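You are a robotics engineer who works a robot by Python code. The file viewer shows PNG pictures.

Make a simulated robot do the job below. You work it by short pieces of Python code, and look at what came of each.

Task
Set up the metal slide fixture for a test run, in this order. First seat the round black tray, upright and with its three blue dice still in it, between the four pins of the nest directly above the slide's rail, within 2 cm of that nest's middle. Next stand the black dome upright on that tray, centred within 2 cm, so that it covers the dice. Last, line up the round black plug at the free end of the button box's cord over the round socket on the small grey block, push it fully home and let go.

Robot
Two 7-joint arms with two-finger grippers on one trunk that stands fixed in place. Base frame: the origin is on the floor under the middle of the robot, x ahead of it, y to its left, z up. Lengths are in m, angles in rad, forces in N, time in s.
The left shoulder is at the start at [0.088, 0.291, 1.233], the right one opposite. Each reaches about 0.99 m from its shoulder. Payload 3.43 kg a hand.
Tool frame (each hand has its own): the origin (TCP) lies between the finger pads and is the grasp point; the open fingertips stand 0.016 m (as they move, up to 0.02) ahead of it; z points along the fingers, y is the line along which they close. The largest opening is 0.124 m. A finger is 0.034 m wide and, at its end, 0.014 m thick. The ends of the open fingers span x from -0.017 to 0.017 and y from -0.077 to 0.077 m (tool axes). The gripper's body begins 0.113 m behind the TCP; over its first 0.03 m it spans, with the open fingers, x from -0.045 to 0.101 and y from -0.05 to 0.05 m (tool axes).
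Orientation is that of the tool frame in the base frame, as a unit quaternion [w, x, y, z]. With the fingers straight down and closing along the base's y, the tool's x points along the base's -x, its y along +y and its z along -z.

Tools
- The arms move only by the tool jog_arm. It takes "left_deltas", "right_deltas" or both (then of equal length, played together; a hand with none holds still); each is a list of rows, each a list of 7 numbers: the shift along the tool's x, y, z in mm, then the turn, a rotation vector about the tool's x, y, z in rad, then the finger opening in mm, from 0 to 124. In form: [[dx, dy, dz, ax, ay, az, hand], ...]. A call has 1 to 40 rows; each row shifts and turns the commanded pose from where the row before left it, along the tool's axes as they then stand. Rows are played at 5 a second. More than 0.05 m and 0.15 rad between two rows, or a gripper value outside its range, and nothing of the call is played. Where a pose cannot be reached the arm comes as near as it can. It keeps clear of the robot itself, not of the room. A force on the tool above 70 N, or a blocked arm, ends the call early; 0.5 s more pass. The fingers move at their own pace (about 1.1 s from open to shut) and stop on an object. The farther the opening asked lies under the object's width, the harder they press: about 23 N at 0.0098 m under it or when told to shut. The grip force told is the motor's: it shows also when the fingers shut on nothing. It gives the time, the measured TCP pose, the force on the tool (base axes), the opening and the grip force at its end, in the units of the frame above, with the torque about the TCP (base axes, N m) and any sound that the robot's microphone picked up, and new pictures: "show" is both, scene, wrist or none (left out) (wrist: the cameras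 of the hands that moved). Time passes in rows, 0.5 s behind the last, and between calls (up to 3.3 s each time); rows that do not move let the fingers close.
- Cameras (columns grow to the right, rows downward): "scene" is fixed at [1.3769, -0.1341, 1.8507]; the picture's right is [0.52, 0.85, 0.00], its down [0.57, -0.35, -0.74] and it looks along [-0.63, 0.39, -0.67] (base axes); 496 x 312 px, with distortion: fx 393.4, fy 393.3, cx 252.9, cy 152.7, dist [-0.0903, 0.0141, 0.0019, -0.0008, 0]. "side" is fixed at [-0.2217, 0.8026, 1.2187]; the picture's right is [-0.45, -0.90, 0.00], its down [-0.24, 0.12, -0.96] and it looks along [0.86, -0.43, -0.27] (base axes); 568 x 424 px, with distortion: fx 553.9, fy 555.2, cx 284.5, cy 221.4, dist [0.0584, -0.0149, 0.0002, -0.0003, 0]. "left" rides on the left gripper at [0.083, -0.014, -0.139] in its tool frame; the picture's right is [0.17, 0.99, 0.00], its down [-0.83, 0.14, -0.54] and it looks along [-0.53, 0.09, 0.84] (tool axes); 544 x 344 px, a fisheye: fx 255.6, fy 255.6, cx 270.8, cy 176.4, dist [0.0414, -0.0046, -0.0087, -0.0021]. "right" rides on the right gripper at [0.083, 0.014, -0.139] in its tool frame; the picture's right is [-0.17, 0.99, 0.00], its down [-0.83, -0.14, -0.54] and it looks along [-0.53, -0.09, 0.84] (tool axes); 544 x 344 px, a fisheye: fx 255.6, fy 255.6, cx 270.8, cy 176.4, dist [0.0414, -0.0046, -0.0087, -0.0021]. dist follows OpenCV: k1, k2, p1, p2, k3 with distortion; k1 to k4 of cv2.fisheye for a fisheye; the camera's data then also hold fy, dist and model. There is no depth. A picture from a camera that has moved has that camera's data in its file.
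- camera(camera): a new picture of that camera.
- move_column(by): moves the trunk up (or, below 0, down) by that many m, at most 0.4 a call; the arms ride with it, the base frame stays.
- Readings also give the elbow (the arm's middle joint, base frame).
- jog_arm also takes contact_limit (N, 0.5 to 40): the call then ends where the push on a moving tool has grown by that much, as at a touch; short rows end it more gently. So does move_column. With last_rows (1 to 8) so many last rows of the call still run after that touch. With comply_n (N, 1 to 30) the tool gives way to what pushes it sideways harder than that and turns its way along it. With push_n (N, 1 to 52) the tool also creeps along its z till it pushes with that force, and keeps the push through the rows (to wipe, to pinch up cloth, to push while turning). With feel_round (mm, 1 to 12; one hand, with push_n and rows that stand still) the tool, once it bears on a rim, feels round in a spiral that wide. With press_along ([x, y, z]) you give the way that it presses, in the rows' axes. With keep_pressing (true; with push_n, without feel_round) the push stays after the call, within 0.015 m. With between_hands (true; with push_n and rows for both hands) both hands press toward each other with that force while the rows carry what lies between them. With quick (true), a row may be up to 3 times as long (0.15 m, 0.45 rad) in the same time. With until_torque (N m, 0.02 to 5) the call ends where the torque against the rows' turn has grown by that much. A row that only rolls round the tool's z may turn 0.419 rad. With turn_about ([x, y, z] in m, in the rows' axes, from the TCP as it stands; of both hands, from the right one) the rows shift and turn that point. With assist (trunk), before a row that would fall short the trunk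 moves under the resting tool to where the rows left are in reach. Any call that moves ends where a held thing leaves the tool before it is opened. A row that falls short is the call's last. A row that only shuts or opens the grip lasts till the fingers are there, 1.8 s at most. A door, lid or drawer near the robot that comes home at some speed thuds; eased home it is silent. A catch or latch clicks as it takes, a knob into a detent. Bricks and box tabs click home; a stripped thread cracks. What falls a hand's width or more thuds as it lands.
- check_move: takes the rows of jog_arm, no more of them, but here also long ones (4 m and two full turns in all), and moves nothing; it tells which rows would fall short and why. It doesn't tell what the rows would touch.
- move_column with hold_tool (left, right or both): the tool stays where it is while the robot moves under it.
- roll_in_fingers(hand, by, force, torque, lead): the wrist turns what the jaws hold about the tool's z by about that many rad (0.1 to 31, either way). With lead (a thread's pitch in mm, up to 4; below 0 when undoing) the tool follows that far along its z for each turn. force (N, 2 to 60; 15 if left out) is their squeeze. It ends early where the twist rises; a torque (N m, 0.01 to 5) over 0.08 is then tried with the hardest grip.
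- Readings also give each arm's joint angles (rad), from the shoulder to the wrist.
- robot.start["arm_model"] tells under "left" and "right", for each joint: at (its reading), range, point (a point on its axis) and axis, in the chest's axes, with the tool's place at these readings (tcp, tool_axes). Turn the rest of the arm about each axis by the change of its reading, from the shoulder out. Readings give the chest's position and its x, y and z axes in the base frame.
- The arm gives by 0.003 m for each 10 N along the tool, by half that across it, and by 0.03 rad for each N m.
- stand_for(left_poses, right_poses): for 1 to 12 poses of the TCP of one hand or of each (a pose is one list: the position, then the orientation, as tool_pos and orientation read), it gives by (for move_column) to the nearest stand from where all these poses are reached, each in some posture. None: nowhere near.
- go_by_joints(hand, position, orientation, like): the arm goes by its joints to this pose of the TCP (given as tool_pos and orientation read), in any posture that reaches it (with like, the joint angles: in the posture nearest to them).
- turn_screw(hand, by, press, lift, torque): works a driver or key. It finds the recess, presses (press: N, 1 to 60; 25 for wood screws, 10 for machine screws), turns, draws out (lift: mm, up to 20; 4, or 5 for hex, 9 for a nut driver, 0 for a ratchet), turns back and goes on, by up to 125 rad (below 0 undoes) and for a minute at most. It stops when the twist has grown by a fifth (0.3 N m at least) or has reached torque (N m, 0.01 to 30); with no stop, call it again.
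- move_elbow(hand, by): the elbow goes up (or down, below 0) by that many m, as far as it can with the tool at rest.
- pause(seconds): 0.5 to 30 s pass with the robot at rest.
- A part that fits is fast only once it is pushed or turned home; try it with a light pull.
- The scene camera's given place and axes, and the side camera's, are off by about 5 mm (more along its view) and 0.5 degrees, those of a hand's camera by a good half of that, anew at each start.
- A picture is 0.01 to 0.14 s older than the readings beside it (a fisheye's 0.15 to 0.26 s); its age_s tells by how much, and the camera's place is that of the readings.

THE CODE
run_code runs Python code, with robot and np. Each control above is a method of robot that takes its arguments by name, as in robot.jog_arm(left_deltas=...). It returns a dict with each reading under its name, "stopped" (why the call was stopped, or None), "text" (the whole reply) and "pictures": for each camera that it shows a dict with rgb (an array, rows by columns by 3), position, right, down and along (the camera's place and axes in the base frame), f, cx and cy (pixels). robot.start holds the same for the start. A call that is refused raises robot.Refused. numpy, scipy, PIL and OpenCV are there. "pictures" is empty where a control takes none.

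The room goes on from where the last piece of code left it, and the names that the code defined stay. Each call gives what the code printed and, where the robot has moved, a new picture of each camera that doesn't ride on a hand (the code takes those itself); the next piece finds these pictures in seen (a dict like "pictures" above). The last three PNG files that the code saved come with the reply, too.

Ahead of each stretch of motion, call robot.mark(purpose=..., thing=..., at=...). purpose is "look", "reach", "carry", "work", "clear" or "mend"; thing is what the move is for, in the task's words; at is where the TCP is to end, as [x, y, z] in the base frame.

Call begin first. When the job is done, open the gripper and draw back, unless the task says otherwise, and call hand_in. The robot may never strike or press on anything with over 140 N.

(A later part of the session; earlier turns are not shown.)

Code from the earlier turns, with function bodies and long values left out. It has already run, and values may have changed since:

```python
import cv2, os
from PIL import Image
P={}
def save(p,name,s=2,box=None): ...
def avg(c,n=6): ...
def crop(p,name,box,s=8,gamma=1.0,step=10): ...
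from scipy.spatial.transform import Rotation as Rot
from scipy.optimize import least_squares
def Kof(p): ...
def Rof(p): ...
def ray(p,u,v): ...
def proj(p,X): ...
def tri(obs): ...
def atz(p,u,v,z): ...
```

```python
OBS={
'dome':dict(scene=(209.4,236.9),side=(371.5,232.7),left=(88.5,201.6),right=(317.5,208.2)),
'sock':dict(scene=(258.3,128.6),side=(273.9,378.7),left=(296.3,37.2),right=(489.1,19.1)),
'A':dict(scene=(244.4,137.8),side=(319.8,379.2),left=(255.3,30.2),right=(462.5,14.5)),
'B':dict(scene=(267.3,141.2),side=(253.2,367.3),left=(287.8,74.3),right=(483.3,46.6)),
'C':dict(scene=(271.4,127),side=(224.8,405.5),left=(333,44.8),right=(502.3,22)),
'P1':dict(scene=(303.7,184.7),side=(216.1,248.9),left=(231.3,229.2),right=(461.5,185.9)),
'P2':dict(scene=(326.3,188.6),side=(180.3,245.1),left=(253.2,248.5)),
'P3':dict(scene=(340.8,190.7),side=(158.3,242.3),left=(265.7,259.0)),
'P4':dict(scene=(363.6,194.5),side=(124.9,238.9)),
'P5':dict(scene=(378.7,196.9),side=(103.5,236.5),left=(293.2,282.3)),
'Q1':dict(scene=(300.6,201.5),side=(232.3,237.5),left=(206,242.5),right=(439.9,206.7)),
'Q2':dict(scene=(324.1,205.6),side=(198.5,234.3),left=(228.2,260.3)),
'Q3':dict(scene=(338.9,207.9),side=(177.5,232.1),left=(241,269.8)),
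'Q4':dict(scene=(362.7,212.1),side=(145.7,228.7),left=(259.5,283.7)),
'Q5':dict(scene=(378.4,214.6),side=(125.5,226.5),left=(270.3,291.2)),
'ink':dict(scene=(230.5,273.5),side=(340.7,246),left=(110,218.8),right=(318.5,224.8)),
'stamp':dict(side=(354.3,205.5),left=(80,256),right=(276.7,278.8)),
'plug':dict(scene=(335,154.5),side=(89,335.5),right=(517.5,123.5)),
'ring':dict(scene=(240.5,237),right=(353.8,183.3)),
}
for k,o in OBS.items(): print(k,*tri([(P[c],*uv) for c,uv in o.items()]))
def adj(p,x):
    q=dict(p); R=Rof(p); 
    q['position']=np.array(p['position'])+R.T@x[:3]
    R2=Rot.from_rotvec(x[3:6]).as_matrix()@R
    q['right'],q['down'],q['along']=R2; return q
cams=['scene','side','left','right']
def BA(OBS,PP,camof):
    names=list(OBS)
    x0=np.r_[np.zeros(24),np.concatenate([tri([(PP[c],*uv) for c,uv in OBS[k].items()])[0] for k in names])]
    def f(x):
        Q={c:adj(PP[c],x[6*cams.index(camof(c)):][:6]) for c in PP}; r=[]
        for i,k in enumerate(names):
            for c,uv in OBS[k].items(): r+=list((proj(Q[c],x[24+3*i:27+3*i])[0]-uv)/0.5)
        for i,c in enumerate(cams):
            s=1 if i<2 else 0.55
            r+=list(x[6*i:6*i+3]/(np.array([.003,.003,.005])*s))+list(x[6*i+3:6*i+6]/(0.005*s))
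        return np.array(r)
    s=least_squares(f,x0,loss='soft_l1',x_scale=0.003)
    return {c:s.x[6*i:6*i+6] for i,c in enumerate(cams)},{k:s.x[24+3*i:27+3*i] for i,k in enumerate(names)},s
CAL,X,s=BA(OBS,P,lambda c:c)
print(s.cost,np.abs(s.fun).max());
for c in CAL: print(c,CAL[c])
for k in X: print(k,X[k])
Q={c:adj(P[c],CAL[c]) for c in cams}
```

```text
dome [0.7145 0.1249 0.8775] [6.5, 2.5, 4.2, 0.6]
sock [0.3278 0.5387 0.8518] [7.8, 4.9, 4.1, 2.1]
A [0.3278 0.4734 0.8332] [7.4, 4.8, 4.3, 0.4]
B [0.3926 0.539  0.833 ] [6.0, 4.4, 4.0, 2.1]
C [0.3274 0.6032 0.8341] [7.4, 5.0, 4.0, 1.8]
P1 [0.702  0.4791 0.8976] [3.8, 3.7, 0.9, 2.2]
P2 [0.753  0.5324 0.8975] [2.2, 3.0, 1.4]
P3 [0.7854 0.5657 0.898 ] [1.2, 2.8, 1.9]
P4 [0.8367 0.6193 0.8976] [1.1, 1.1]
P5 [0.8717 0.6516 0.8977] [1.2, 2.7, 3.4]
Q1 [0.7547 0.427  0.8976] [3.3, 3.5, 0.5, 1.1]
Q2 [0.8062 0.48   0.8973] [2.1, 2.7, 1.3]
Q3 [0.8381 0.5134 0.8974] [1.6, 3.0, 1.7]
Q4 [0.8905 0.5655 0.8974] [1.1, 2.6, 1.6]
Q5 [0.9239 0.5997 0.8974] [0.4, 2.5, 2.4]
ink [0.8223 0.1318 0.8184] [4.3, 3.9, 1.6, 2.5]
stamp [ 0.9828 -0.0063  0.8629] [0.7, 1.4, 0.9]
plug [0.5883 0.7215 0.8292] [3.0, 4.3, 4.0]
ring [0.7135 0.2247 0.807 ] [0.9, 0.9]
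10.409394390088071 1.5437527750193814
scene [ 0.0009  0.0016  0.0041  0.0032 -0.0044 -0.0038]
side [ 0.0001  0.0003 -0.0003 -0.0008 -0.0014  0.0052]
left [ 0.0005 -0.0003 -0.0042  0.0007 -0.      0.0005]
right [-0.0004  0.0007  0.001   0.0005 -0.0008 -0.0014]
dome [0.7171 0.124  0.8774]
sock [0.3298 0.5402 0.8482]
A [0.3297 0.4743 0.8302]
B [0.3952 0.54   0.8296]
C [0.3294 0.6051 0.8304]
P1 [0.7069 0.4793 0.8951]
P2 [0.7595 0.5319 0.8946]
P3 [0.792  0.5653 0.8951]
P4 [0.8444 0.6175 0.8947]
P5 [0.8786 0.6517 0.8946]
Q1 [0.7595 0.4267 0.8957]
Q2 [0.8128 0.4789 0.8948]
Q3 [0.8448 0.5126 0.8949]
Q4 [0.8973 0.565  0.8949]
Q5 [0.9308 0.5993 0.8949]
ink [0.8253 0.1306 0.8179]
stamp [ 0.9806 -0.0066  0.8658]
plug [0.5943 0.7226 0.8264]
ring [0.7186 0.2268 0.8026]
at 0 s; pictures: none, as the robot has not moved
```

```python
def circ(c,r,n=72): 
    t=np.linspace(0,2*np.pi,n); return np.c_[c[0]+r*np.cos(t),c[1]+r*np.sin(t),np.full(n,c[2])]
def cropim(p,box,s=8,gamma=1.0,curves=(),pts=(),step=10):
    im=np.asarray(p['rgb']).astype(np.float32)[box[1]:box[3],box[0]:box[2]]
    im=255*(np.clip(im,0,255)/255)**gamma
    im=cv2.resize(im,None,fx=s,fy=s,interpolation=cv2.INTER_CUBIC).clip(0,255).astype(np.uint8).copy()
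    for x in range((box[0]+step-1)//step*step,box[2],step):
        Xx=int((x-box[0]+.5)*s); cv2.line(im,(Xx,0),(Xx,8),(255,0,0),1); cv2.putText(im,str(x),(Xx-10,20),0,0.35,(255,0,0),1)
    for y in range((box[1]+step-1)//step*step,box[3],step):
        Y=int((y-box[1]+.5)*s); cv2.line(im,(0,Y),(8,Y),(255,0,0),1); cv2.putText(im,str(y),(10,Y+4),0,0.35,(255,0,0),1)
    cols=[(255,0,0),(0,200,0),(0,120,255),(255,0,255),(255,160,0),(0,220,220)]
    for i,cu in enumerate(curves):
        uv=(proj(p,cu)-box[:2]+.5)*s
        cv2.polylines(im,[np.round(uv*16).astype(np.int32)],False,cols[i%6],1,cv2.LINE_AA,4)
    for i,q in enumerate(pts):
        uv=(proj(p,q)[0]-box[:2]+.5)*s
        cv2.drawMarker(im,tuple(int(round(a)) for a in uv),cols[i%6],cv2.MARKER_CROSS,10,1)
    return im
def around(p,Xw,h):
    u,v=proj(p,Xw)[0]; H,W=p['rgb'].shape[:2]
    x0=int(np.clip(u-h,0,W-2*h)); y0=int(np.clip(v-h,0,H-2*h)); return (x0,y0,x0+2*h,y0+2*h)
def tile(ims,name,nc=2):
    H=max(i.shape[0] for i in ims);W=max(i.shape[1] for i in ims); nr=(len(ims)+nc-1)//nc
    o=np.zeros((H*nr,W*nc,3),np.uint8)
    for k,i in enumerate(ims): o[k//nc*H:k//nc*H+i.shape[0],k%nc*W:k%nc*W+i.shape[1]]=i
    Image.fromarray(o).save(name)
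T,e=tri([(Q['scene'],239.9,215.4),(Q['side'],331,276.5)]);print(T,e)
cur=[circ(T,0.0445),circ([T[0],T[1],0.802],0.043)]
tile([cropim(Q[c],around(Q[c],T,30),10,0.6,cur) for c in cams],'a.png')
D=X['dome']
cur=[circ([D[0],D[1],0.802],0.039),circ([D[0],D[1],0.842],0.037)]
tile([cropim(Q[c],around(Q[c],D-[0,0,.04],30),10,0.6,cur) for c in cams],'b.png')
print(tri([(Q['side'],218.5,261),(Q['left'],232,218.5),(Q['scene'],301.5,186.8)]))
print(tri([(Q['side'],236.5,247),(Q['left'],203.5,234.5),(Q['scene'],298,206.5)]))
tile([cropim(Q[c],around(Q[c],X['plug'],25),12,0.7) for c in cams],'c.png')
```

```text
[0.6552 0.2616 0.8223] [0.8, 0.8]
(array([0.6961, 0.4787, 0.8747]), [0.5, 1.2, 0.7])
(array([0.7589, 0.4176, 0.8746]), [1.0, 1.8, 0.8])
at 0 s; pictures: a.png, b.png, c.png
```

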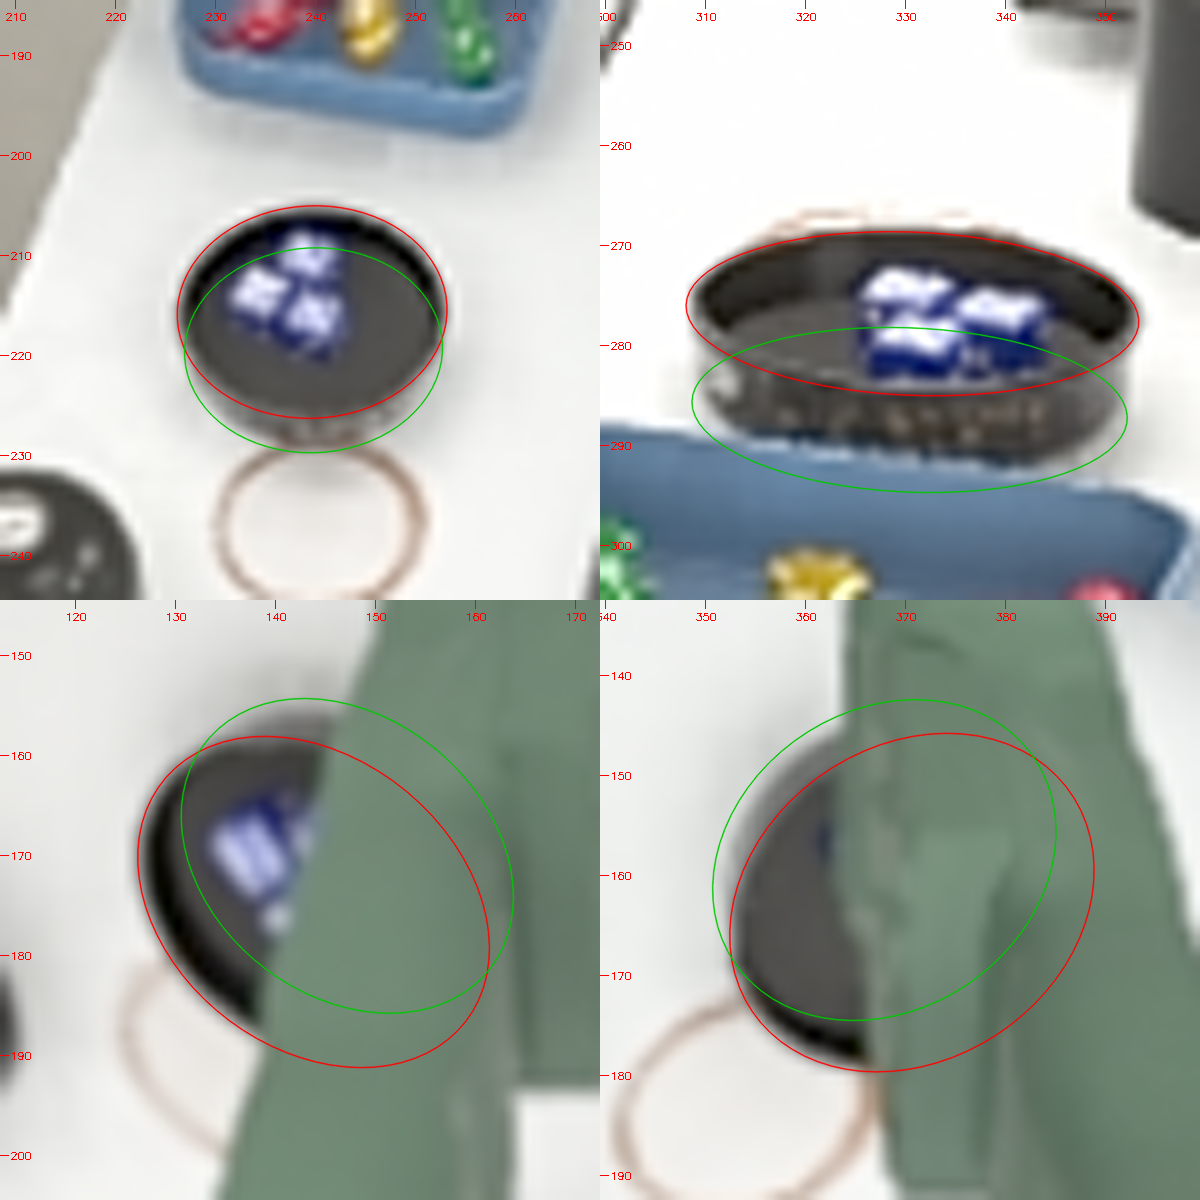

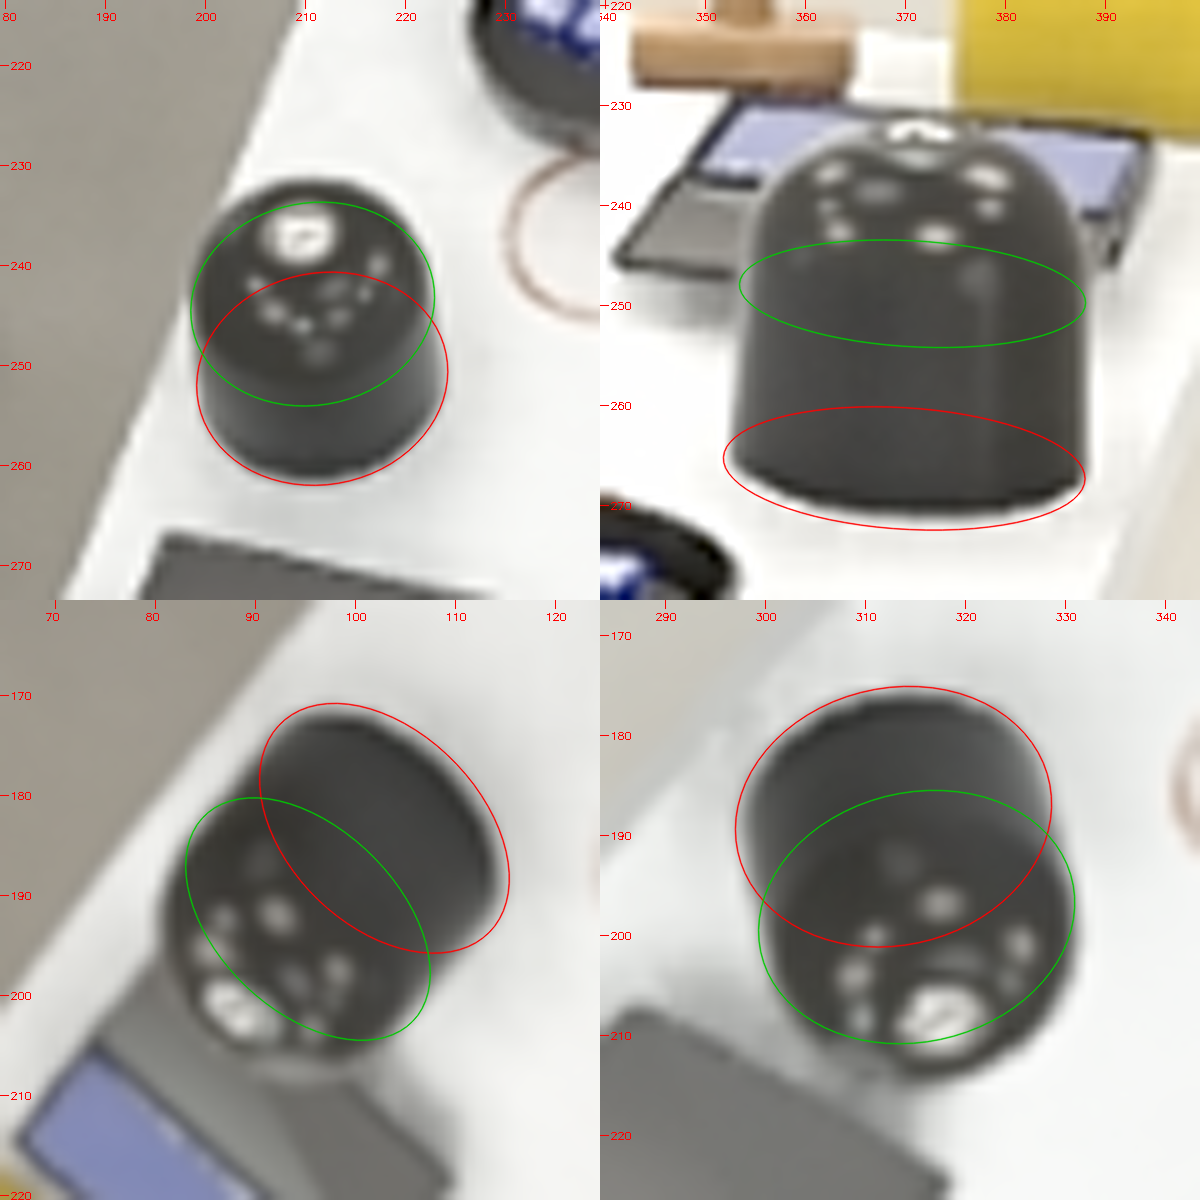

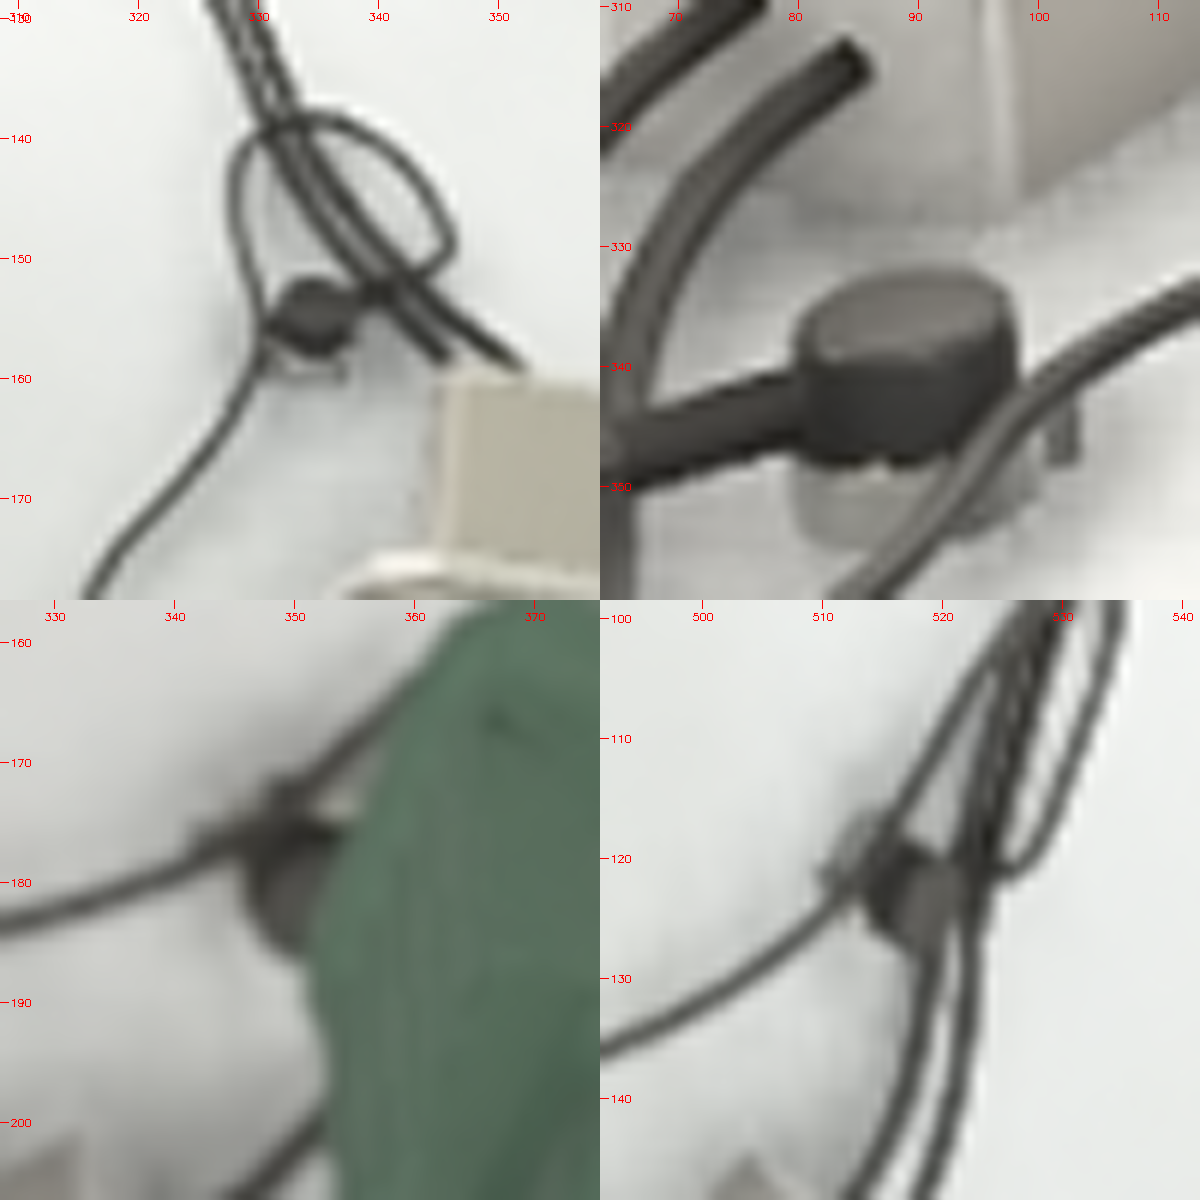

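```python
def Rdown(yaw,tilt=0):
    y=np.radians(yaw); R=np.array([[-np.cos(y),-np.sin(y),0],[-np.sin(y),np.cos(y),0],[0,0,-1]]).T
    return R@Rot.from_rotvec([0,-np.radians(tilt),0]).as_matrix()
def quat(R):
    q=Rot.from_matrix(R).as_quat(); return [float(q[3]),float(q[0]),float(q[1]),float(q[2])]
def Rq(q): return Rot.from_quat([q[1],q[2],q[3],q[0]]).as_matrix()
def pose(p,R): return [float(a) for a in p]+quat(R)
N=np.mean([X[k] for k in ['P3','P4','Q3','Q4']],0);print(N)
for yaw in (45,-45):
  for nm,p in [('tray',[.655,.262,.823]),('nest',[N[0],N[1],.9]),('nesthi',[N[0],N[1],.98]),('dome',[.717,.124,.84])]:
    r=robot.stand_for(left_poses=[pose(p,Rdown(yaw))]); print(yaw,nm,r['text'])
print(robot.stand_for(right_poses=[pose([N[0],N[1],.92],Rdown(45))])['text'])
for uv in [(230,190),(245,193),(258,195)]: print(atz(Q['scene'],*uv,0.835))
for uv in [(239.2,210),(234.3,213.6),(240,216)]: print('die',atz(Q['scene'],*uv,0.82)-T)
```

```text
[0.8446 0.5651 0.8949]
45 tray by: 0.0
45 nest by: None
45 nesthi by: None
45 dome by: -0.2
-45 tray by: 0.0
-45 nest by: None
-45 nesthi by: None
-45 dome by: -0.2
by: None
[0.5501 0.2845 0.835 ]
[0.5893 0.3216 0.835 ]
[0.6206 0.3547 0.835 ]
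die [-0.0223  0.0111 -0.0023]
die [-0.0175 -0.0105 -0.0023]
die [ 0.0011  0.0006 -0.0023]
at 0 s; pictures: scene, side
```

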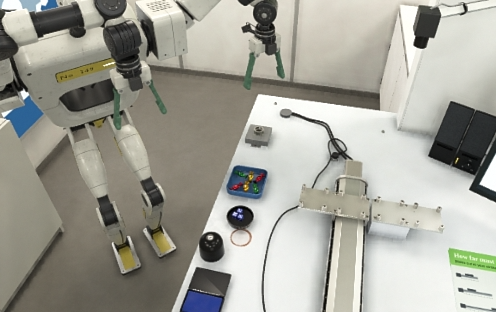

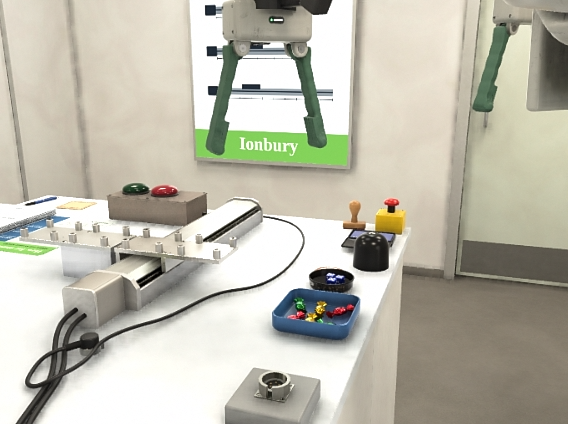

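```python
for tilt in (15,22,30,38,45):
  out=[]
  for nm,p,yaw in [('tray',[.655,.262,.823],45),('tray0',[.655,.262,.823],10),('nest',[N[0],N[1],.9],45),('nesthi',[N[0],N[1],.98],45),('dome',[.717,.124,.84],0),('dome',[.717,.124,.84],20)]:
    r=robot.stand_for(left_poses=[pose(p,Rdown(yaw,tilt))]); out.append(f"{nm}:{r['text']}")
  print(tilt,out)
for yaw in (-90,-45,0,45,80,135):
  print(yaw,[robot.stand_for(left_poses=[pose(p,Rdown(yaw))])['text'] for p in ([.594,.722,.825],[.33,.54,.86],[.33,.54,.92])])
```

```text
15 ['tray:by: 0.0', 'tray0:by: 0.0', 'nest:by: None', 'nesthi:by: None', 'dome:by: -0.1', 'dome:by: -0.1']
22 ['tray:by: 0.0', 'tray0:by: 0.0', 'nest:by: -0.2', 'nesthi:by: -0.2', 'dome:by: 0.0', 'dome:by: -0.1']
30 ['tray:by: 0.0', 'tray0:by: 0.0', 'nest:by: -0.3', 'nesthi:by: -0.2', 'dome:by: 0.0', 'dome:by: 0.0']
38 ['tray:by: 0.0', 'tray0:by: 0.0', 'nest:by: -0.3', 'nesthi:by: -0.2', 'dome:by: 0.0', 'dome:by: 0.0']
45 ['tray:by: 0.0', 'tray0:by: 0.0', 'nest:by: -0.3', 'nesthi:by: -0.2', 'dome:by: 0.0', 'dome:by: 0.0']
-90 ['by: -0.3', 'by: 0.0', 'by: 0.0']
-45 ['by: -0.3', 'by: 0.0', 'by: 0.0']
0 ['by: -0.3', 'by: 0.0', 'by: 0.0']
45 ['by: -0.3', 'by: 0.0', 'by: 0.0']
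80 ['by: -0.3', 'by: 0.0', 'by: 0.0']
135 ['by: -0.3', 'by: 0.0', 'by: 0.0']
at 0 s; pictures: scene, side
```

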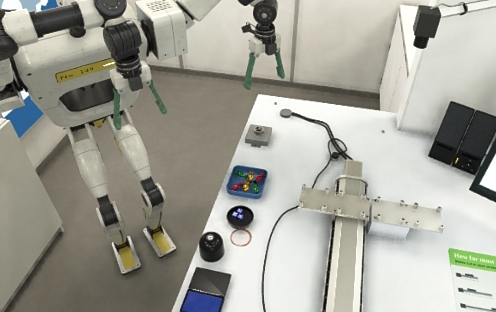

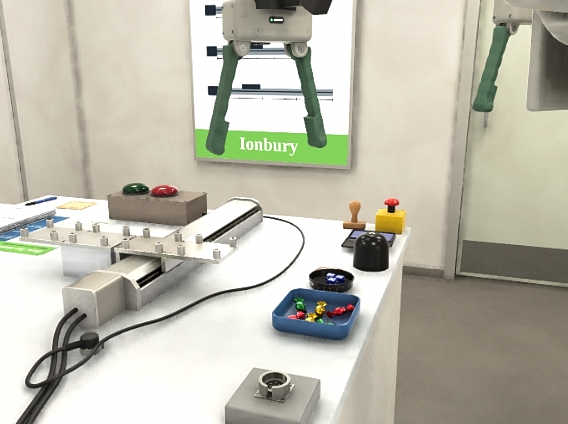

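```python
S0=robot.start
def fingerbox(p,R,w,sgn):
    y=sgn*w/2
    return np.array([p+R@np.array(v) for v in [(-.017,y,-.025),(-.017,y,.016),(.017,y,.016),(.017,y,-.025)]])
pl=np.array(S0['left_tool_pos']);Rl=Rq(S0['left_orientation']);pr=np.array(S0['right_tool_pos']);Rr=Rq(S0['right_orientation'])
cur=[fingerbox(pl,Rl,.124,1),fingerbox(pl,Rl,.124,-1),fingerbox(pr,Rr,.124,1),fingerbox(pr,Rr,.124,-1)]
tile([cropim(Q['side'],(195,90,345,170),5,0.6,cur),cropim(Q['side'],(418,50,568,130),5,0.6,cur),cropim(Q['left'],(130,110,230,210),6,0.6,cur[:2]),cropim(Q['left'],(320,135,420,235),6,0.6,cur[:2])],'a.png')
for tilt in (20,24,28,32):
  print(tilt,[robot.stand_for(left_poses=[pose([N[0]+d,N[1]+d*.4,z],Rdown(45,tilt)) for z in (.9,.97)])['text'] for d in (0,.02,.04,.06)])
```

```text
20 ['by: None', 'by: None', 'by: None', 'by: None']
24 ['by: -0.2', 'by: None', 'by: None', 'by: None']
28 ['by: -0.2', 'by: -0.2', 'by: None', 'by: None']
32 ['by: -0.2', 'by: -0.2', 'by: None', 'by: None']
at 0 s; pictures: scene, side, a.png
```

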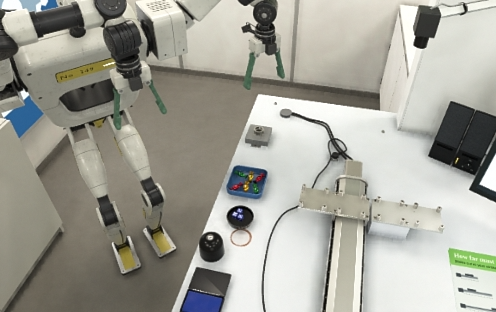

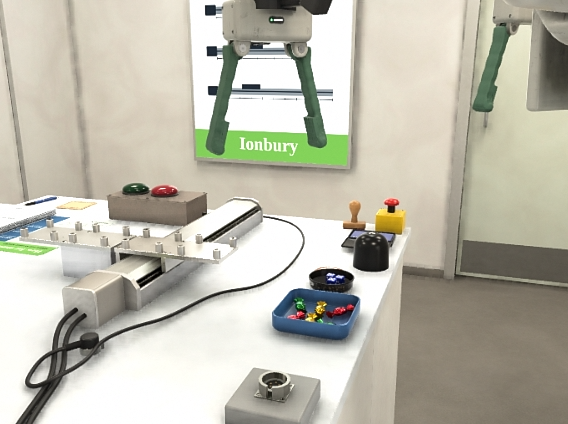

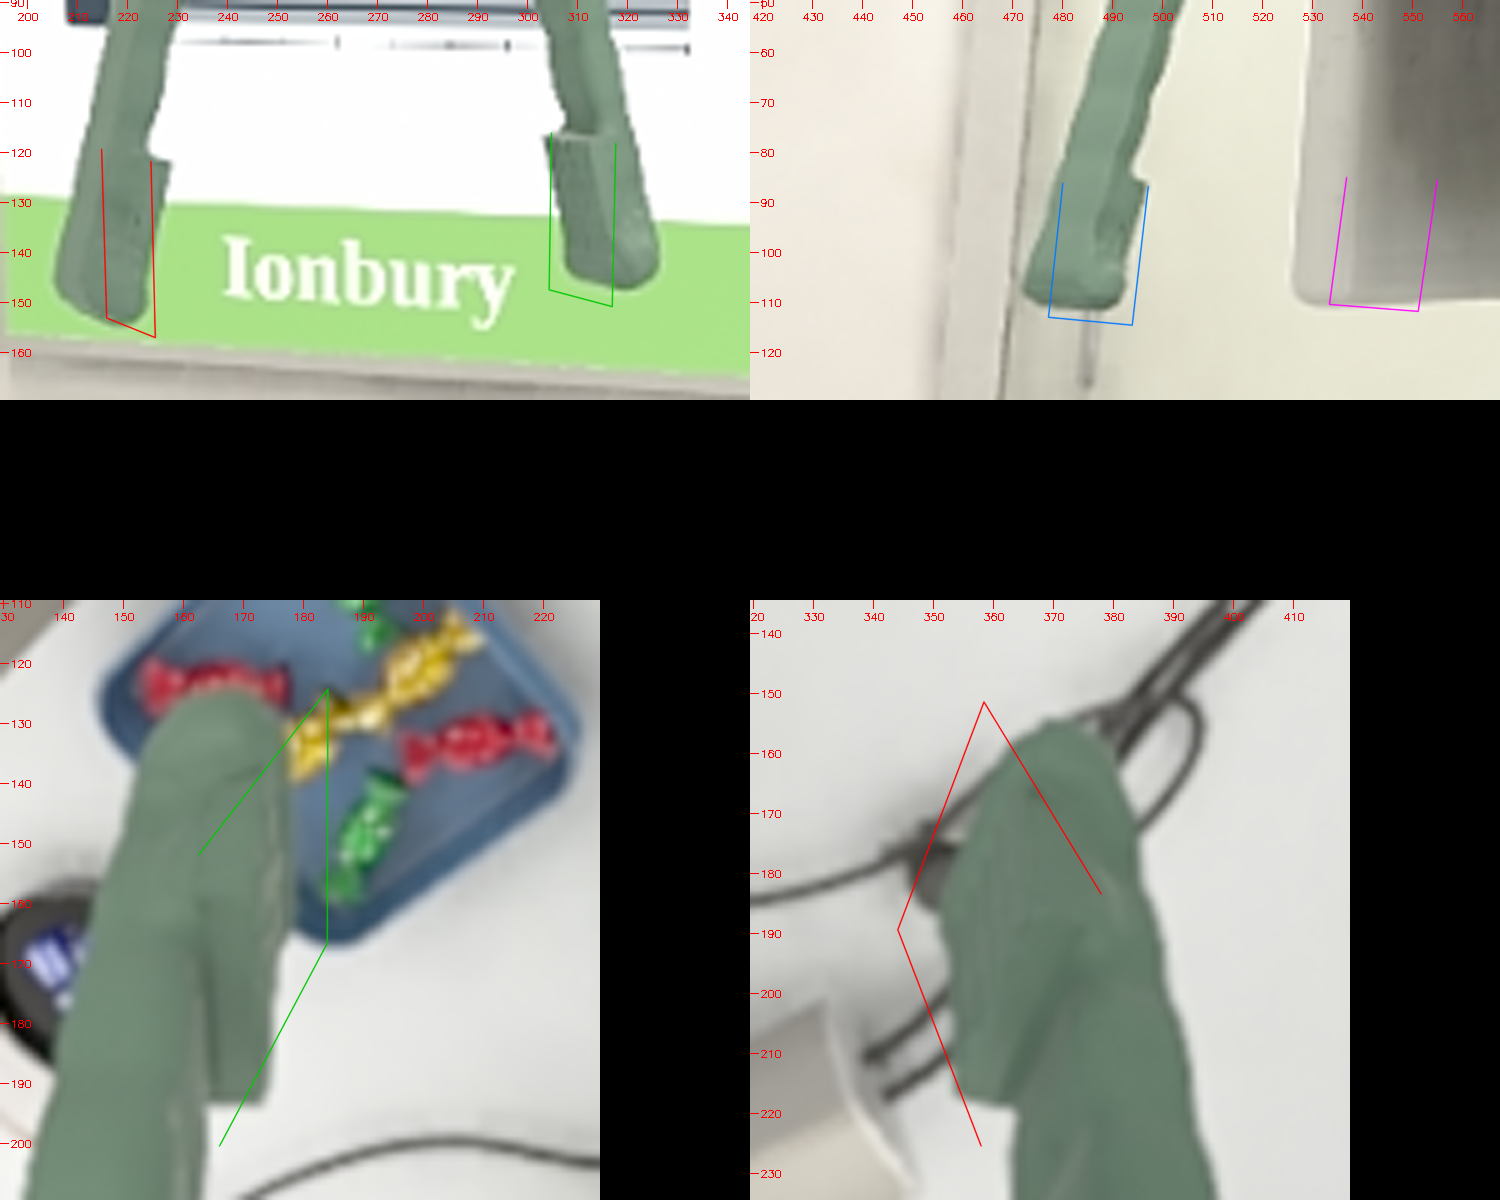

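```python
TILT=30
L=[pose([.657,.262,.829],Rdown(15,TILT)),pose([N[0]+.003,N[1]+.003,.903],Rdown(43,TILT)),pose([N[0],N[1],.98],Rdown(30,TILT)),pose([.717,.124,.845],Rdown(-5,TILT)),
   pose([.594,.722,.825],Rdown(80)),pose([.33,.54,.86],Rdown(-45))]
print(robot.stand_for(left_poses=L)['text'])
cur={'p':np.array(S0['left_tool_pos']),'R':Rq(S0['left_orientation']),'w':124.}
def rows_from(poses,p0,R0):
    rows=[]
    for p,R,w in poses:
        rows.append([float(a) for a in np.r_[R0.T@(p-p0)*1000,Rot.from_matrix(R0.T@R).as_rotvec(),w]]); p0,R0=p,R
    return rows
r=robot.check_move(left_deltas=rows_from([(np.array([.62,.255,1.15]),Rdown(15,TILT),112)],cur['p'],cur['R']));print(r)
```

```text
by: -0.1
{'stopped': None, 'text': 'left hand would fall short: row 1 (row 1: joint 5, 7 at its end (1 is at the shoulder); short by 0.088 m and 0.157 rad; the last pose is in reach with the trunk moved by 0.05 m; with assist the robot looks for a place from which the rows are in reach)', 'left hand would fall short': 'row 1 (row 1: joint 5, 7 at its end (1 is at the shoulder); short by 0.088 m and 0.157 rad; the last pose is in reach with the trunk moved by 0.05 m; with assist the robot looks for a place from which the rows are in reach)', 'pictures': {}}
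at 0 s; pictures: scene, side
```

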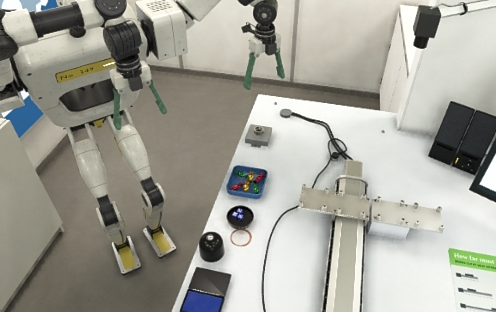

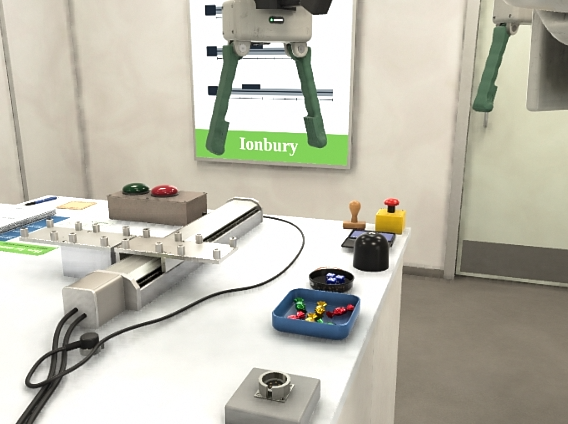

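```python
AM=robot.start['arm_model']
def rotm(a,t):
    a=np.asarray(a,float);a=a/np.linalg.norm(a);K=np.array([[0,-a[2],a[1]],[a[2],0,-a[0]],[-a[1],a[0],0]]);return np.eye(3)+np.sin(t)*K+(1-np.cos(t))*K@K
def fk(q,chest,h='left',full=False):
    m=AM[h];R=np.array(chest[1]).T.copy();t=np.array(chest[0],float);pts=[];axs=[]
    for i in range(7):
        pt=np.array(m['point'][i]);pts.append(R@pt+t);axs.append(R@np.array(m['axis'][i]))
        Ri=rotm(m['axis'][i],q[i]-m['at'][i]); t=t+R@(pt-Ri@pt);R=R@Ri
    p=R@np.array(m['tcp'])+t;Rt=R@np.array(m['tool_axes']).T
    return (p,Rt,np.array(pts),np.array(axs)) if full else (p,Rt)
ch0=(S0['chest position'],S0['chest axes'])
print(fk(S0['left_joint angles'],ch0,full=True))
LIM=np.array(AM['left']['range'])
def ik(p,R,q0,chest,h='left',it=80):
    q=np.array(q0,float)
    for k in range(it):
        pp,RR,pts,axs=fk(q,chest,h,True)
        e=np.r_[p-pp,0.3*Rot.from_matrix(R@RR.T).as_rotvec()]
        if np.linalg.norm(e)<2e-4: break
        J=np.r_[np.cross(axs,pp-pts).T,0.3*axs.T]
        dq=J.T@np.linalg.solve(J@J.T+1e-3*np.eye(6),e)
        bad=((q<=LIM[:,0]+1e-6)&(dq<0))|((q>=LIM[:,1]-1e-6)&(dq>0))
        if bad.any(): J[:,bad]=0; dq=J.T@np.linalg.solve(J@J.T+1e-3*np.eye(6),e)
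        q=np.clip(q+dq*min(1,.4/max(np.abs(dq).max(),1e-9)),LIM[:,0],LIM[:,1])
    return q,np.linalg.norm(e),pts[3]
def chk(poses):
    return robot.check_move(left_deltas=rows_from([(np.array(p,float),R,w) for p,R,w in poses],cur['p'],cur['R']))['text']
for yaw in (-20,0,15,43):
    print(yaw,chk([([.63,.26,.92],Rdown(yaw,TILT),112),([.657,.262,.829],Rdown(yaw,TILT),112),([.68,.3,.96],Rdown(yaw,TILT),112),([N[0],N[1],.96],Rdown(43,TILT),112),([N[0],N[1],.9],Rdown(43,TILT),112)]))
rng=np.random.default_rng(0)
for nm,p,R in [('tray',[.657,.262,.829],Rdown(15,TILT)),('nest-',[N[0]-.05,N[1]-.02,.92],Rdown(43,TILT))]:
    sol=[]
    for k in range(40):
        q,e,el=ik(np.array(p),R,rng.uniform(LIM[:,0],LIM[:,1]),ch0)
        if e<1e-3: sol.append(np.r_[q,el])
    print(nm);print(np.round(np.array(sorted(sol,key=lambda a:a[6])),2))
```

```text
(array([0.4088, 0.512 , 1.1324]), array([[-1.    ,  0.0016,  0.    ],
       [ 0.0016,  1.    , -0.0001],
       [-0.    , -0.0001, -1.    ]]), array([[0.0882, 0.2162, 1.2334],
       [0.0882, 0.2912, 1.2334],
       [0.0924, 0.3852, 1.3002],
       [0.1334, 0.5995, 1.4614],
       [0.3799, 0.4749, 1.4425],
       [0.4087, 0.512 , 1.3774],
       [0.4087, 0.512 , 1.3224]]), array([[ 0.    , -1.    ,  0.    ],
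       [ 0.9981,  0.    , -0.0624],
       [-0.0363, -0.8143, -0.5793],
       [ 0.2211,  0.5587, -0.7994],
       [-0.4984, -0.6398, -0.5851],
       [-0.789 ,  0.6146, -0.0001],
       [-0.    ,  0.0001,  1.    ]]))
-20 left hand would fall short: row 4, 5 (row 4: joint 2 at its end (1 is at the shoulder); short by 0.025 m and 0.087 rad; another posture of the arm reaches the last pose; with assist the robot looks for a place from which the rows are in reach)
0 left hand would fall short: row 4, 5 (row 4: joint 2 at its end (1 is at the shoulder); short by 0.029 m and 0.07 rad; another posture of the arm reaches the last pose; with assist the robot looks for a place from which the rows are in reach)
15 left hand would fall short: row 1, 2, 4, 5 (row 1: joint 5, 7 at its end (1 is at the shoulder); short by 0.121 m and 0.175 rad; another posture of the arm reaches the last pose; with assist the robot looks for a place from which the rows are in reach)
43 left hand would fall short: row 1, 2, 3, 4, 5 (row 1: joint 7 at its end (1 is at the shoulder); short by 0.233 m and 0.524 rad; another posture of the arm reaches the last pose; with assist the robot looks for a place from which the rows are in reach)
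tray
[[ 2.46  0.28 -2.55  1.83 -0.73 -0.4  -3.    0.45  0.38  1.33]
 [ 2.46  0.28 -2.55  1.83 -0.73 -0.4  -3.    0.45  0.38  1.33]
 [ 0.9   0.22 -0.4   1.86  0.19 -1.69  0.46  0.25  0.36  0.89]
 [ 0.97 -0.13  0.2   1.75 -1.39 -1.81  1.41  0.27  0.25  0.9 ]
 [ 0.99 -0.15  0.23  1.74 -1.47 -1.83  1.44  0.28  0.24  0.9 ]
 [ 1.79  0.6  -1.44  1.74 -1.43 -0.79  2.88  0.41  0.48  1.13]
 [ 1.91  0.6  -1.62  1.76 -1.33 -0.72  2.93  0.42  0.48  1.16]
 [-1.15  2.55  1.4   1.77 -1.26 -0.67  2.96  0.42  0.48  1.18]
 [-1.08  2.57  1.29  1.78 -1.2  -0.63  3.    0.43  0.47  1.2 ]
 [-1.08  2.57  1.29  1.78 -1.2  -0.63  3.    0.43  0.47  1.2 ]
 [-1.08  2.57  1.29  1.78 -1.2  -0.63  3.    0.43  0.47  1.2 ]
 [-1.08  2.57  1.29  1.78 -1.2  -0.63  3.    0.43  0.47  1.2 ]
 [-1.08  2.57  1.29  1.78 -1.2  -0.63  3.    0.43  0.47  1.2 ]
 [-1.08  2.57  1.29  1.78 -1.2  -0.63  3.    0.43  0.47  1.2 ]
 [-1.08  2.57  1.29  1.78 -1.2  -0.63  3.    0.43  0.47  1.2 ]
 [ 2.07  0.57 -1.87  1.78 -1.19 -0.63  3.    0.43  0.47  1.21]
 [ 2.07  0.57 -1.87  1.78 -1.19 -0.63  3.    0.43  0.47  1.21]]
nest-
[[ 2.02 -0.19  1.45  1.    1.07 -0.15 -1.55  0.47  0.25  1.2 ]
 [ 1.9  -0.16  1.15  0.95  1.19 -0.36 -1.39  0.47  0.26  1.16]
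 [ 1.73 -0.07  0.66  0.89  1.31 -0.75 -1.13  0.45  0.29  1.11]
 [ 1.68 -0.02  0.51  0.88  1.33 -0.88 -1.05  0.45  0.3   1.1 ]
 [ 1.66  0.01  0.41  0.88  1.33 -0.96 -0.99  0.45  0.31  1.09]
 [ 1.58  0.11  0.13  0.9   1.3  -1.22 -0.78  0.43  0.34  1.06]
 [ 1.56  0.13  0.08  0.91  1.28 -1.27 -0.73  0.43  0.34  1.06]
 [ 1.53  0.17 -0.02  0.94  1.21 -1.37 -0.6   0.42  0.36  1.05]
 [ 1.42  0.3  -0.15  1.1   0.76 -1.55 -0.08  0.39  0.4   1.02]
 [ 1.39  0.32 -0.13  1.16  0.52 -1.57  0.15  0.38  0.41  1.01]
 [ 1.37  0.34 -0.09  1.19  0.22 -1.58  0.41  0.37  0.42  1.01]
 [ 1.36  0.35 -0.08  1.19  0.12 -1.58  0.49  0.37  0.42  1.01]
 [ 1.42  0.4   0.    1.12 -0.71 -1.55  1.21  0.38  0.44  1.03]
 [ 1.45  0.42 -0.01  1.08 -0.85 -1.53  1.35  0.38  0.45  1.04]
 [ 1.51  0.46 -0.1   1.   -1.09 -1.46  1.61  0.39  0.46  1.06]
 [ 1.68  0.58 -0.51  0.89 -1.31 -1.16  2.02  0.4   0.49  1.12]
 [ 1.86  0.65 -1.01  0.88 -1.32 -0.81  2.27  0.4   0.5   1.17]
 [ 2.04  0.68 -1.48  0.92 -1.25 -0.5   2.47  0.41  0.51  1.21]
 [ 2.05  0.68 -1.49  0.92 -1.25 -0.49  2.47  0.41  0.51  1.21]
 [ 2.05  0.68 -1.49  0.92 -1.25 -0.49  2.48  0.41  0.51  1.21]
 [ 2.13  0.67 -1.69  0.95 -1.2  -0.37  2.56  0.41  0.51  1.23]
 [-0.78  2.57  0.82  1.04 -0.96 -0.02  2.86  0.42  0.48  1.29]
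 [-0.78  2.57  0.82  1.04 -0.96 -0.02  2.86  0.42  0.48  1.29]
 [-0.78  2.57  0.82  1.04 -0.96 -0.02  2.86  0.42  0.48  1.29]
 [-0.78  2.57  0.82  1.04 -0.96 -0.02  2.86  0.42  0.48  1.29]
 [-0.78  2.57  0.82  1.04 -0.96 -0.02  2.86  0.42  0.48  1.29]
 [-0.78  2.57  0.82  1.04 -0.96 -0.02  2.86  0.42  0.48  1.29]]
at 0 s; pictures: scene, side
```

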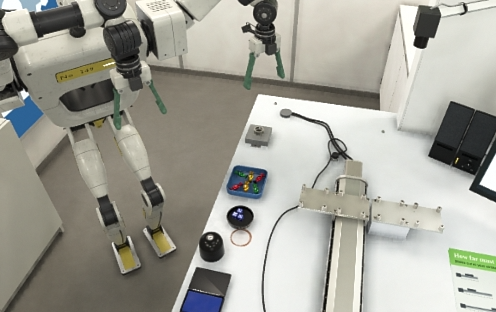

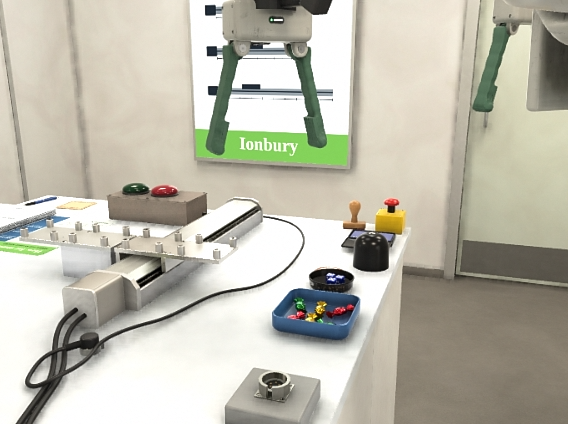

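```python
FL=Rot.from_rotvec([0,0,np.pi]).as_matrix()
def RF(yaw,tilt): return Rdown(yaw,tilt)@FL
def margin(q): return np.minimum(q-LIM[:,0],LIM[:,1]-q).min()
def sols(p,R,ch,n=60,top=4):
    S=[]
    for k in range(n):
        q,e,el=ik(np.array(p),R,rng.uniform(LIM[:,0]+.2,LIM[:,1]-.2),ch,it=50)
        if e<1e-3: S.append(np.r_[q,el,margin(q)])
    S.sort(key=lambda a:-a[-1]);O=[]
    for s in S:
        if all(np.abs(s[:7]-o[:7]).max()>0.9 for o in O): O.append(s)
    return np.round(np.array(O[:top]),2)
np.set_printoptions(linewidth=160)
ch1=(np.array(ch0[0])+[0.02,0,-0.1],ch0[1])
for nm,p,R in [('tray',[.657,.262,.829],RF(15,33)),('nest',[N[0],N[1],.9],RF(43,33)),('nesthi',[N[0],N[1],.97],RF(43,33)),('dome',[.717,.124,.845],RF(-5,33)),('plug',[.594,.722,.825],Rdown(-100)),('plug',[.594,.722,.825],Rdown(80)),('sock',[.33,.54,.86],Rdown(135)),('sock',[.33,.54,.86],Rdown(-45))]:
    print(nm);print(sols(p,R,ch1))
```

```text
tray
[[ 2.32  0.58 -1.91  1.99 -1.35 -0.52  0.1   0.44  0.48  1.19  0.12]
 [ 0.97  0.19 -0.32  2.06  0.01 -1.92 -2.59  0.29  0.36  0.8   0.09]
 [ 1.25  0.51 -0.9   2.03  0.94 -1.98 -2.92  0.35  0.46  0.88  0.02]
 [ 0.98 -0.22  0.18  2.03 -0.95 -1.98 -2.24  0.29  0.21  0.8   0.02]]
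nest
[[ 1.65  0.46 -0.1   0.93 -0.92 -1.51 -1.74  0.43  0.46  1.    0.5 ]
 [ 2.41  0.54 -2.23  0.87 -1.06 -0.   -0.44  0.44  0.47  1.21  0.33]
 [ 2.42 -0.07  2.19  1.03  0.6   0.35  1.08  0.48  0.29  1.23  0.33]
 [ 1.53  0.37 -0.12  1.09  0.12 -1.59 -2.69  0.42  0.43  0.96  0.32]]
nesthi
[[ 1.76  0.42 -0.01  0.92 -0.95 -1.65 -1.81  0.45  0.45  1.04  0.36]
 [ 2.5  -0.07  2.1   0.99  0.73  0.41  1.13  0.47  0.29  1.26  0.33]
 [ 1.64  0.39 -0.12  1.09  0.02 -1.69 -2.63  0.44  0.43  1.    0.31]
 [ 2.17 -0.05  1.15  0.71  1.3  -0.22  1.75  0.49  0.3   1.16  0.16]]
dome
[[ 2.33  0.35 -1.91  1.73 -1.11 -0.4  -0.31  0.47  0.4   1.2   0.36]
 [ 1.1  -0.1  -0.27  1.81 -0.26 -1.81 -2.69  0.33  0.24  0.82  0.2 ]
 [ 1.27  0.12 -0.75  1.76  0.89 -1.86  2.95  0.38  0.32  0.86  0.05]
 [ 1.16 -0.39  0.18  1.71 -1.26 -1.93 -2.15  0.34  0.15  0.86  0.01]]
plug
[[-0.55  2.24  0.43  0.97 -1.06  0.65 -0.1   0.34  0.58  1.22  0.33]
 [ 2.4   0.46  2.11  0.93  1.15  0.6   1.51  0.43  0.49  1.21  0.31]
 [ 2.46  0.96 -2.36  0.85 -1.3   0.48 -0.29  0.34  0.59  1.19  0.17]
 [-0.42  2.48 -0.31  1.17 -0.12  0.86  0.59  0.37  0.54  1.28  0.09]]
plug
[[ 2.44  0.47  2.17  0.97  1.08  0.64 -1.69  0.43  0.49  1.22  0.39]
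 [-0.42  2.38 -0.07  1.13 -0.51  0.82 -2.83  0.36  0.56  1.26  0.17]
 [-0.69  2.18  0.81  0.84 -1.32  0.46  2.84  0.34  0.59  1.19  0.15]
 [ 2.31  0.98 -2.01  0.74 -1.47  0.27  2.71  0.34  0.6   1.17  0.  ]]
sock
[[ 0.99  1.9  -0.51  2.37 -1.32  0.17 -1.69  0.09  0.66  1.25  0.14]
 [ 2.43 -0.03  1.64  2.37  1.31  0.17 -1.57  0.48  0.31  1.25  0.14]
 [ 0.38  2.52 -0.62  2.38 -0.39  0.21 -1.65  0.19  0.53  1.43  0.05]]
sock
[[ 0.93  1.94 -0.5   2.37 -1.26  0.18  1.45  0.09  0.66  1.26  0.14]
 [ 2.51 -0.02  1.71  2.37  1.2   0.18  1.57  0.47  0.31  1.28  0.14]
 [ 0.36  2.54 -0.63  2.38 -0.36  0.21  1.49  0.19  0.53  1.43  0.03]]
at 0 s; pictures: none, as the robot has not moved
```

```python
TILT=35
def upd(r,reset=False):
    global last,ch
    last=r; ch=(r['chest position'],r['chest axes'])
    if reset: cur['p']=np.array(r['left_tool_pos']);cur['R']=Rq(r['left_orientation'])
robot.mark(purpose='reach',thing='round black tray',at=[0.657,0.262,0.829])
r=robot.move_column(by=-0.09);upd(r,True);print(r['text'])
like=np.array([2.38,0.5,-2.1,1.9,-1.1,-0.45,0.])
for nm,p,R in [('trayhi',[.65,.262,.91],RF(5,TILT)),('tray',[.657,.262,.829],RF(5,TILT)),('nest',[N[0],N[1],.9],RF(43,TILT)),('nesthi',[N[0],N[1],.97],RF(43,TILT)),('dome',[.717,.124,.845],RF(-5,TILT))]:
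    print(nm,ik(np.array(p),R,like,ch))
```

```text
time_s: 1.7
left_tool_pos: [0.4078, 0.513, 1.0439]
left_orientation: [-0.001, 0.001, 1.0, 0.001]
left_force: [-0.6, 0.5, 0.1]
left_wrist_torque: [-0.03, -0.03, 0.01]
left_gripper_width: 0.1238
left_grip_force: 0.0
left_joint angles: [0.616, 2.176, 0.23, 2.115, -1.4, 0.62, 2.246]
left_elbow: [0.1331, 0.6043, 1.373]
right_tool_pos: [0.4277, 0.0683, 1.0752]
right_orientation: [0.001, 0.0, 1.0, 0.001]
right_force: [-0.6, 0.2, -0.1]
right_wrist_torque: [0.01, -0.01, 0.01]
right_gripper_width: 0.124
right_grip_force: 0.1
right_joint angles: [2.873, -0.103, -1.539, 1.642, -1.463, 0.667, -2.918]
right_elbow: [0.3984, -0.2173, 1.3855]
trunk travel left (down, up): [-0.298, 0.292]
chest position: [0.0861, -0.0005, 1.1595]
chest axes: [[0.8123, 0.0002, -0.5833], [0.0, 1.0, 0.0003], [0.5833, -0.0002, 0.8123]]
trayhi (array([ 2.6324,  0.6433, -2.0388,  2.1007, -1.1833, -0.406 , -0.0782]), np.float64(2.972928934789977e-05), array([0.4027, 0.4985, 1.273 ]))
tray (array([ 2.4753,  0.6194, -2.1117,  2.0305, -1.0523, -0.5608, -0.1476]), np.float64(3.683356112157939e-05), array([0.4232, 0.4916, 1.2237]))
nest (array([ 2.4411,  0.5515, -2.1851,  0.8729, -1.0458, -0.0774, -0.4492]), np.float64(3.258488393753334e-05), array([0.4379, 0.4699, 1.2138]))
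nesthi (array([ 2.5432,  0.5305, -2.1854,  0.8366, -1.1377, -0.0198, -0.4977]), np.float64(7.080122427166243e-05), array([0.4329, 0.4626, 1.2489]))
dome (array([ 2.439 ,  0.327 , -2.0237,  1.7395, -1.0011, -0.4212, -0.286 ]), np.float64(4.530040491672447e-05), array([0.4682, 0.3869, 1.2252]))
at 2 s; pictures: scene, side
```

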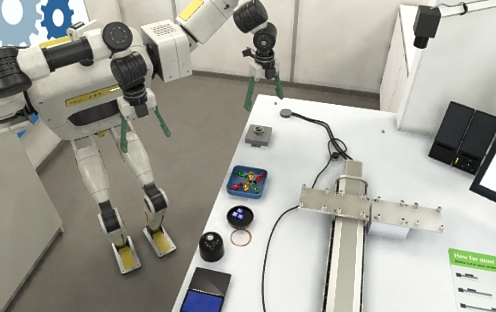

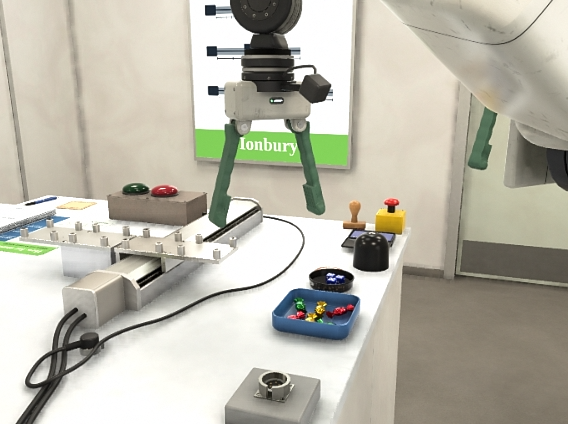

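```python
P['left1']=avg('left');P['right1']=avg('right')
q0=np.array(last['left_joint angles'])
pH=np.array([.652,.262,.92]);RH=RF(8,TILT)
q1,e,el=ik(pH,RH,[2.6,0.6,-2.15,2.1,-1.0,-0.45,-0.1],ch);print(q1,e,el)
for s in np.linspace(0,1,11):
    p,R,pts,_=fk(q0+(q1-q0)*s,ch,full=True);print(round(s,1),p,R[:,2],pts[3])
Q['left1']=adj(P['left1'],CAL['left'])
tile([cropim(Q['left1'],around(Q['left1'],X['plug'],30),10,0.7),cropim(Q['left1'],around(Q['left1'],X['sock'],30),10,0.9,pts=[X['sock']])],'a.png')
save(P['left1'],'b.png',2)
```

```text
[ 2.7203  0.5809 -2.1334  2.0931 -1.1441 -0.3576  0.0129] 1.133068067360018e-05 [0.4019 0.479  1.3024]
0.0 [0.4088 0.5123 1.0425] [-0.0017  0.0005 -1.    ] [0.1351 0.6027 1.3728]
0.1 [0.4059 0.538  1.0047] [ 0.0844 -0.0979 -0.9916] [0.1003 0.6377 1.3168]
0.2 [0.4156 0.5354 0.9578] [ 0.1504 -0.1967 -0.9689] [0.0901 0.6618 1.2533]
0.3 [0.439  0.5061 0.913 ] [ 0.1929 -0.2861 -0.9386] [0.1056 0.6741 1.1923]
0.4 [0.4713 0.4561 0.8788] [ 0.2128 -0.3544 -0.9105] [0.1435 0.6744 1.1435]
0.5 [0.5055 0.3948 0.8587] [ 0.2182 -0.3898 -0.8947] [0.1975 0.6633 1.1144]
0.6 [0.5361 0.333  0.8515] [ 0.2243 -0.3825 -0.8963] [0.2587 0.6415 1.1097]
0.7 [0.5622 0.2818 0.8533] [ 0.251  -0.3275 -0.9109] [0.3176 0.6106 1.1302]
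0.8 [0.587  0.25   0.8625] [ 0.3155 -0.2256 -0.9217] [0.3654 0.5721 1.1731]
0.9 [0.6161 0.2431 0.8819] [ 0.4246 -0.085  -0.9014] [0.3949 0.5277 1.233 ]
1.0 [0.652 0.262 0.92 ] [ 0.568   0.0798 -0.8191] [0.4019 0.479  1.3024]
at 2 s; pictures: a.png, b.png
```

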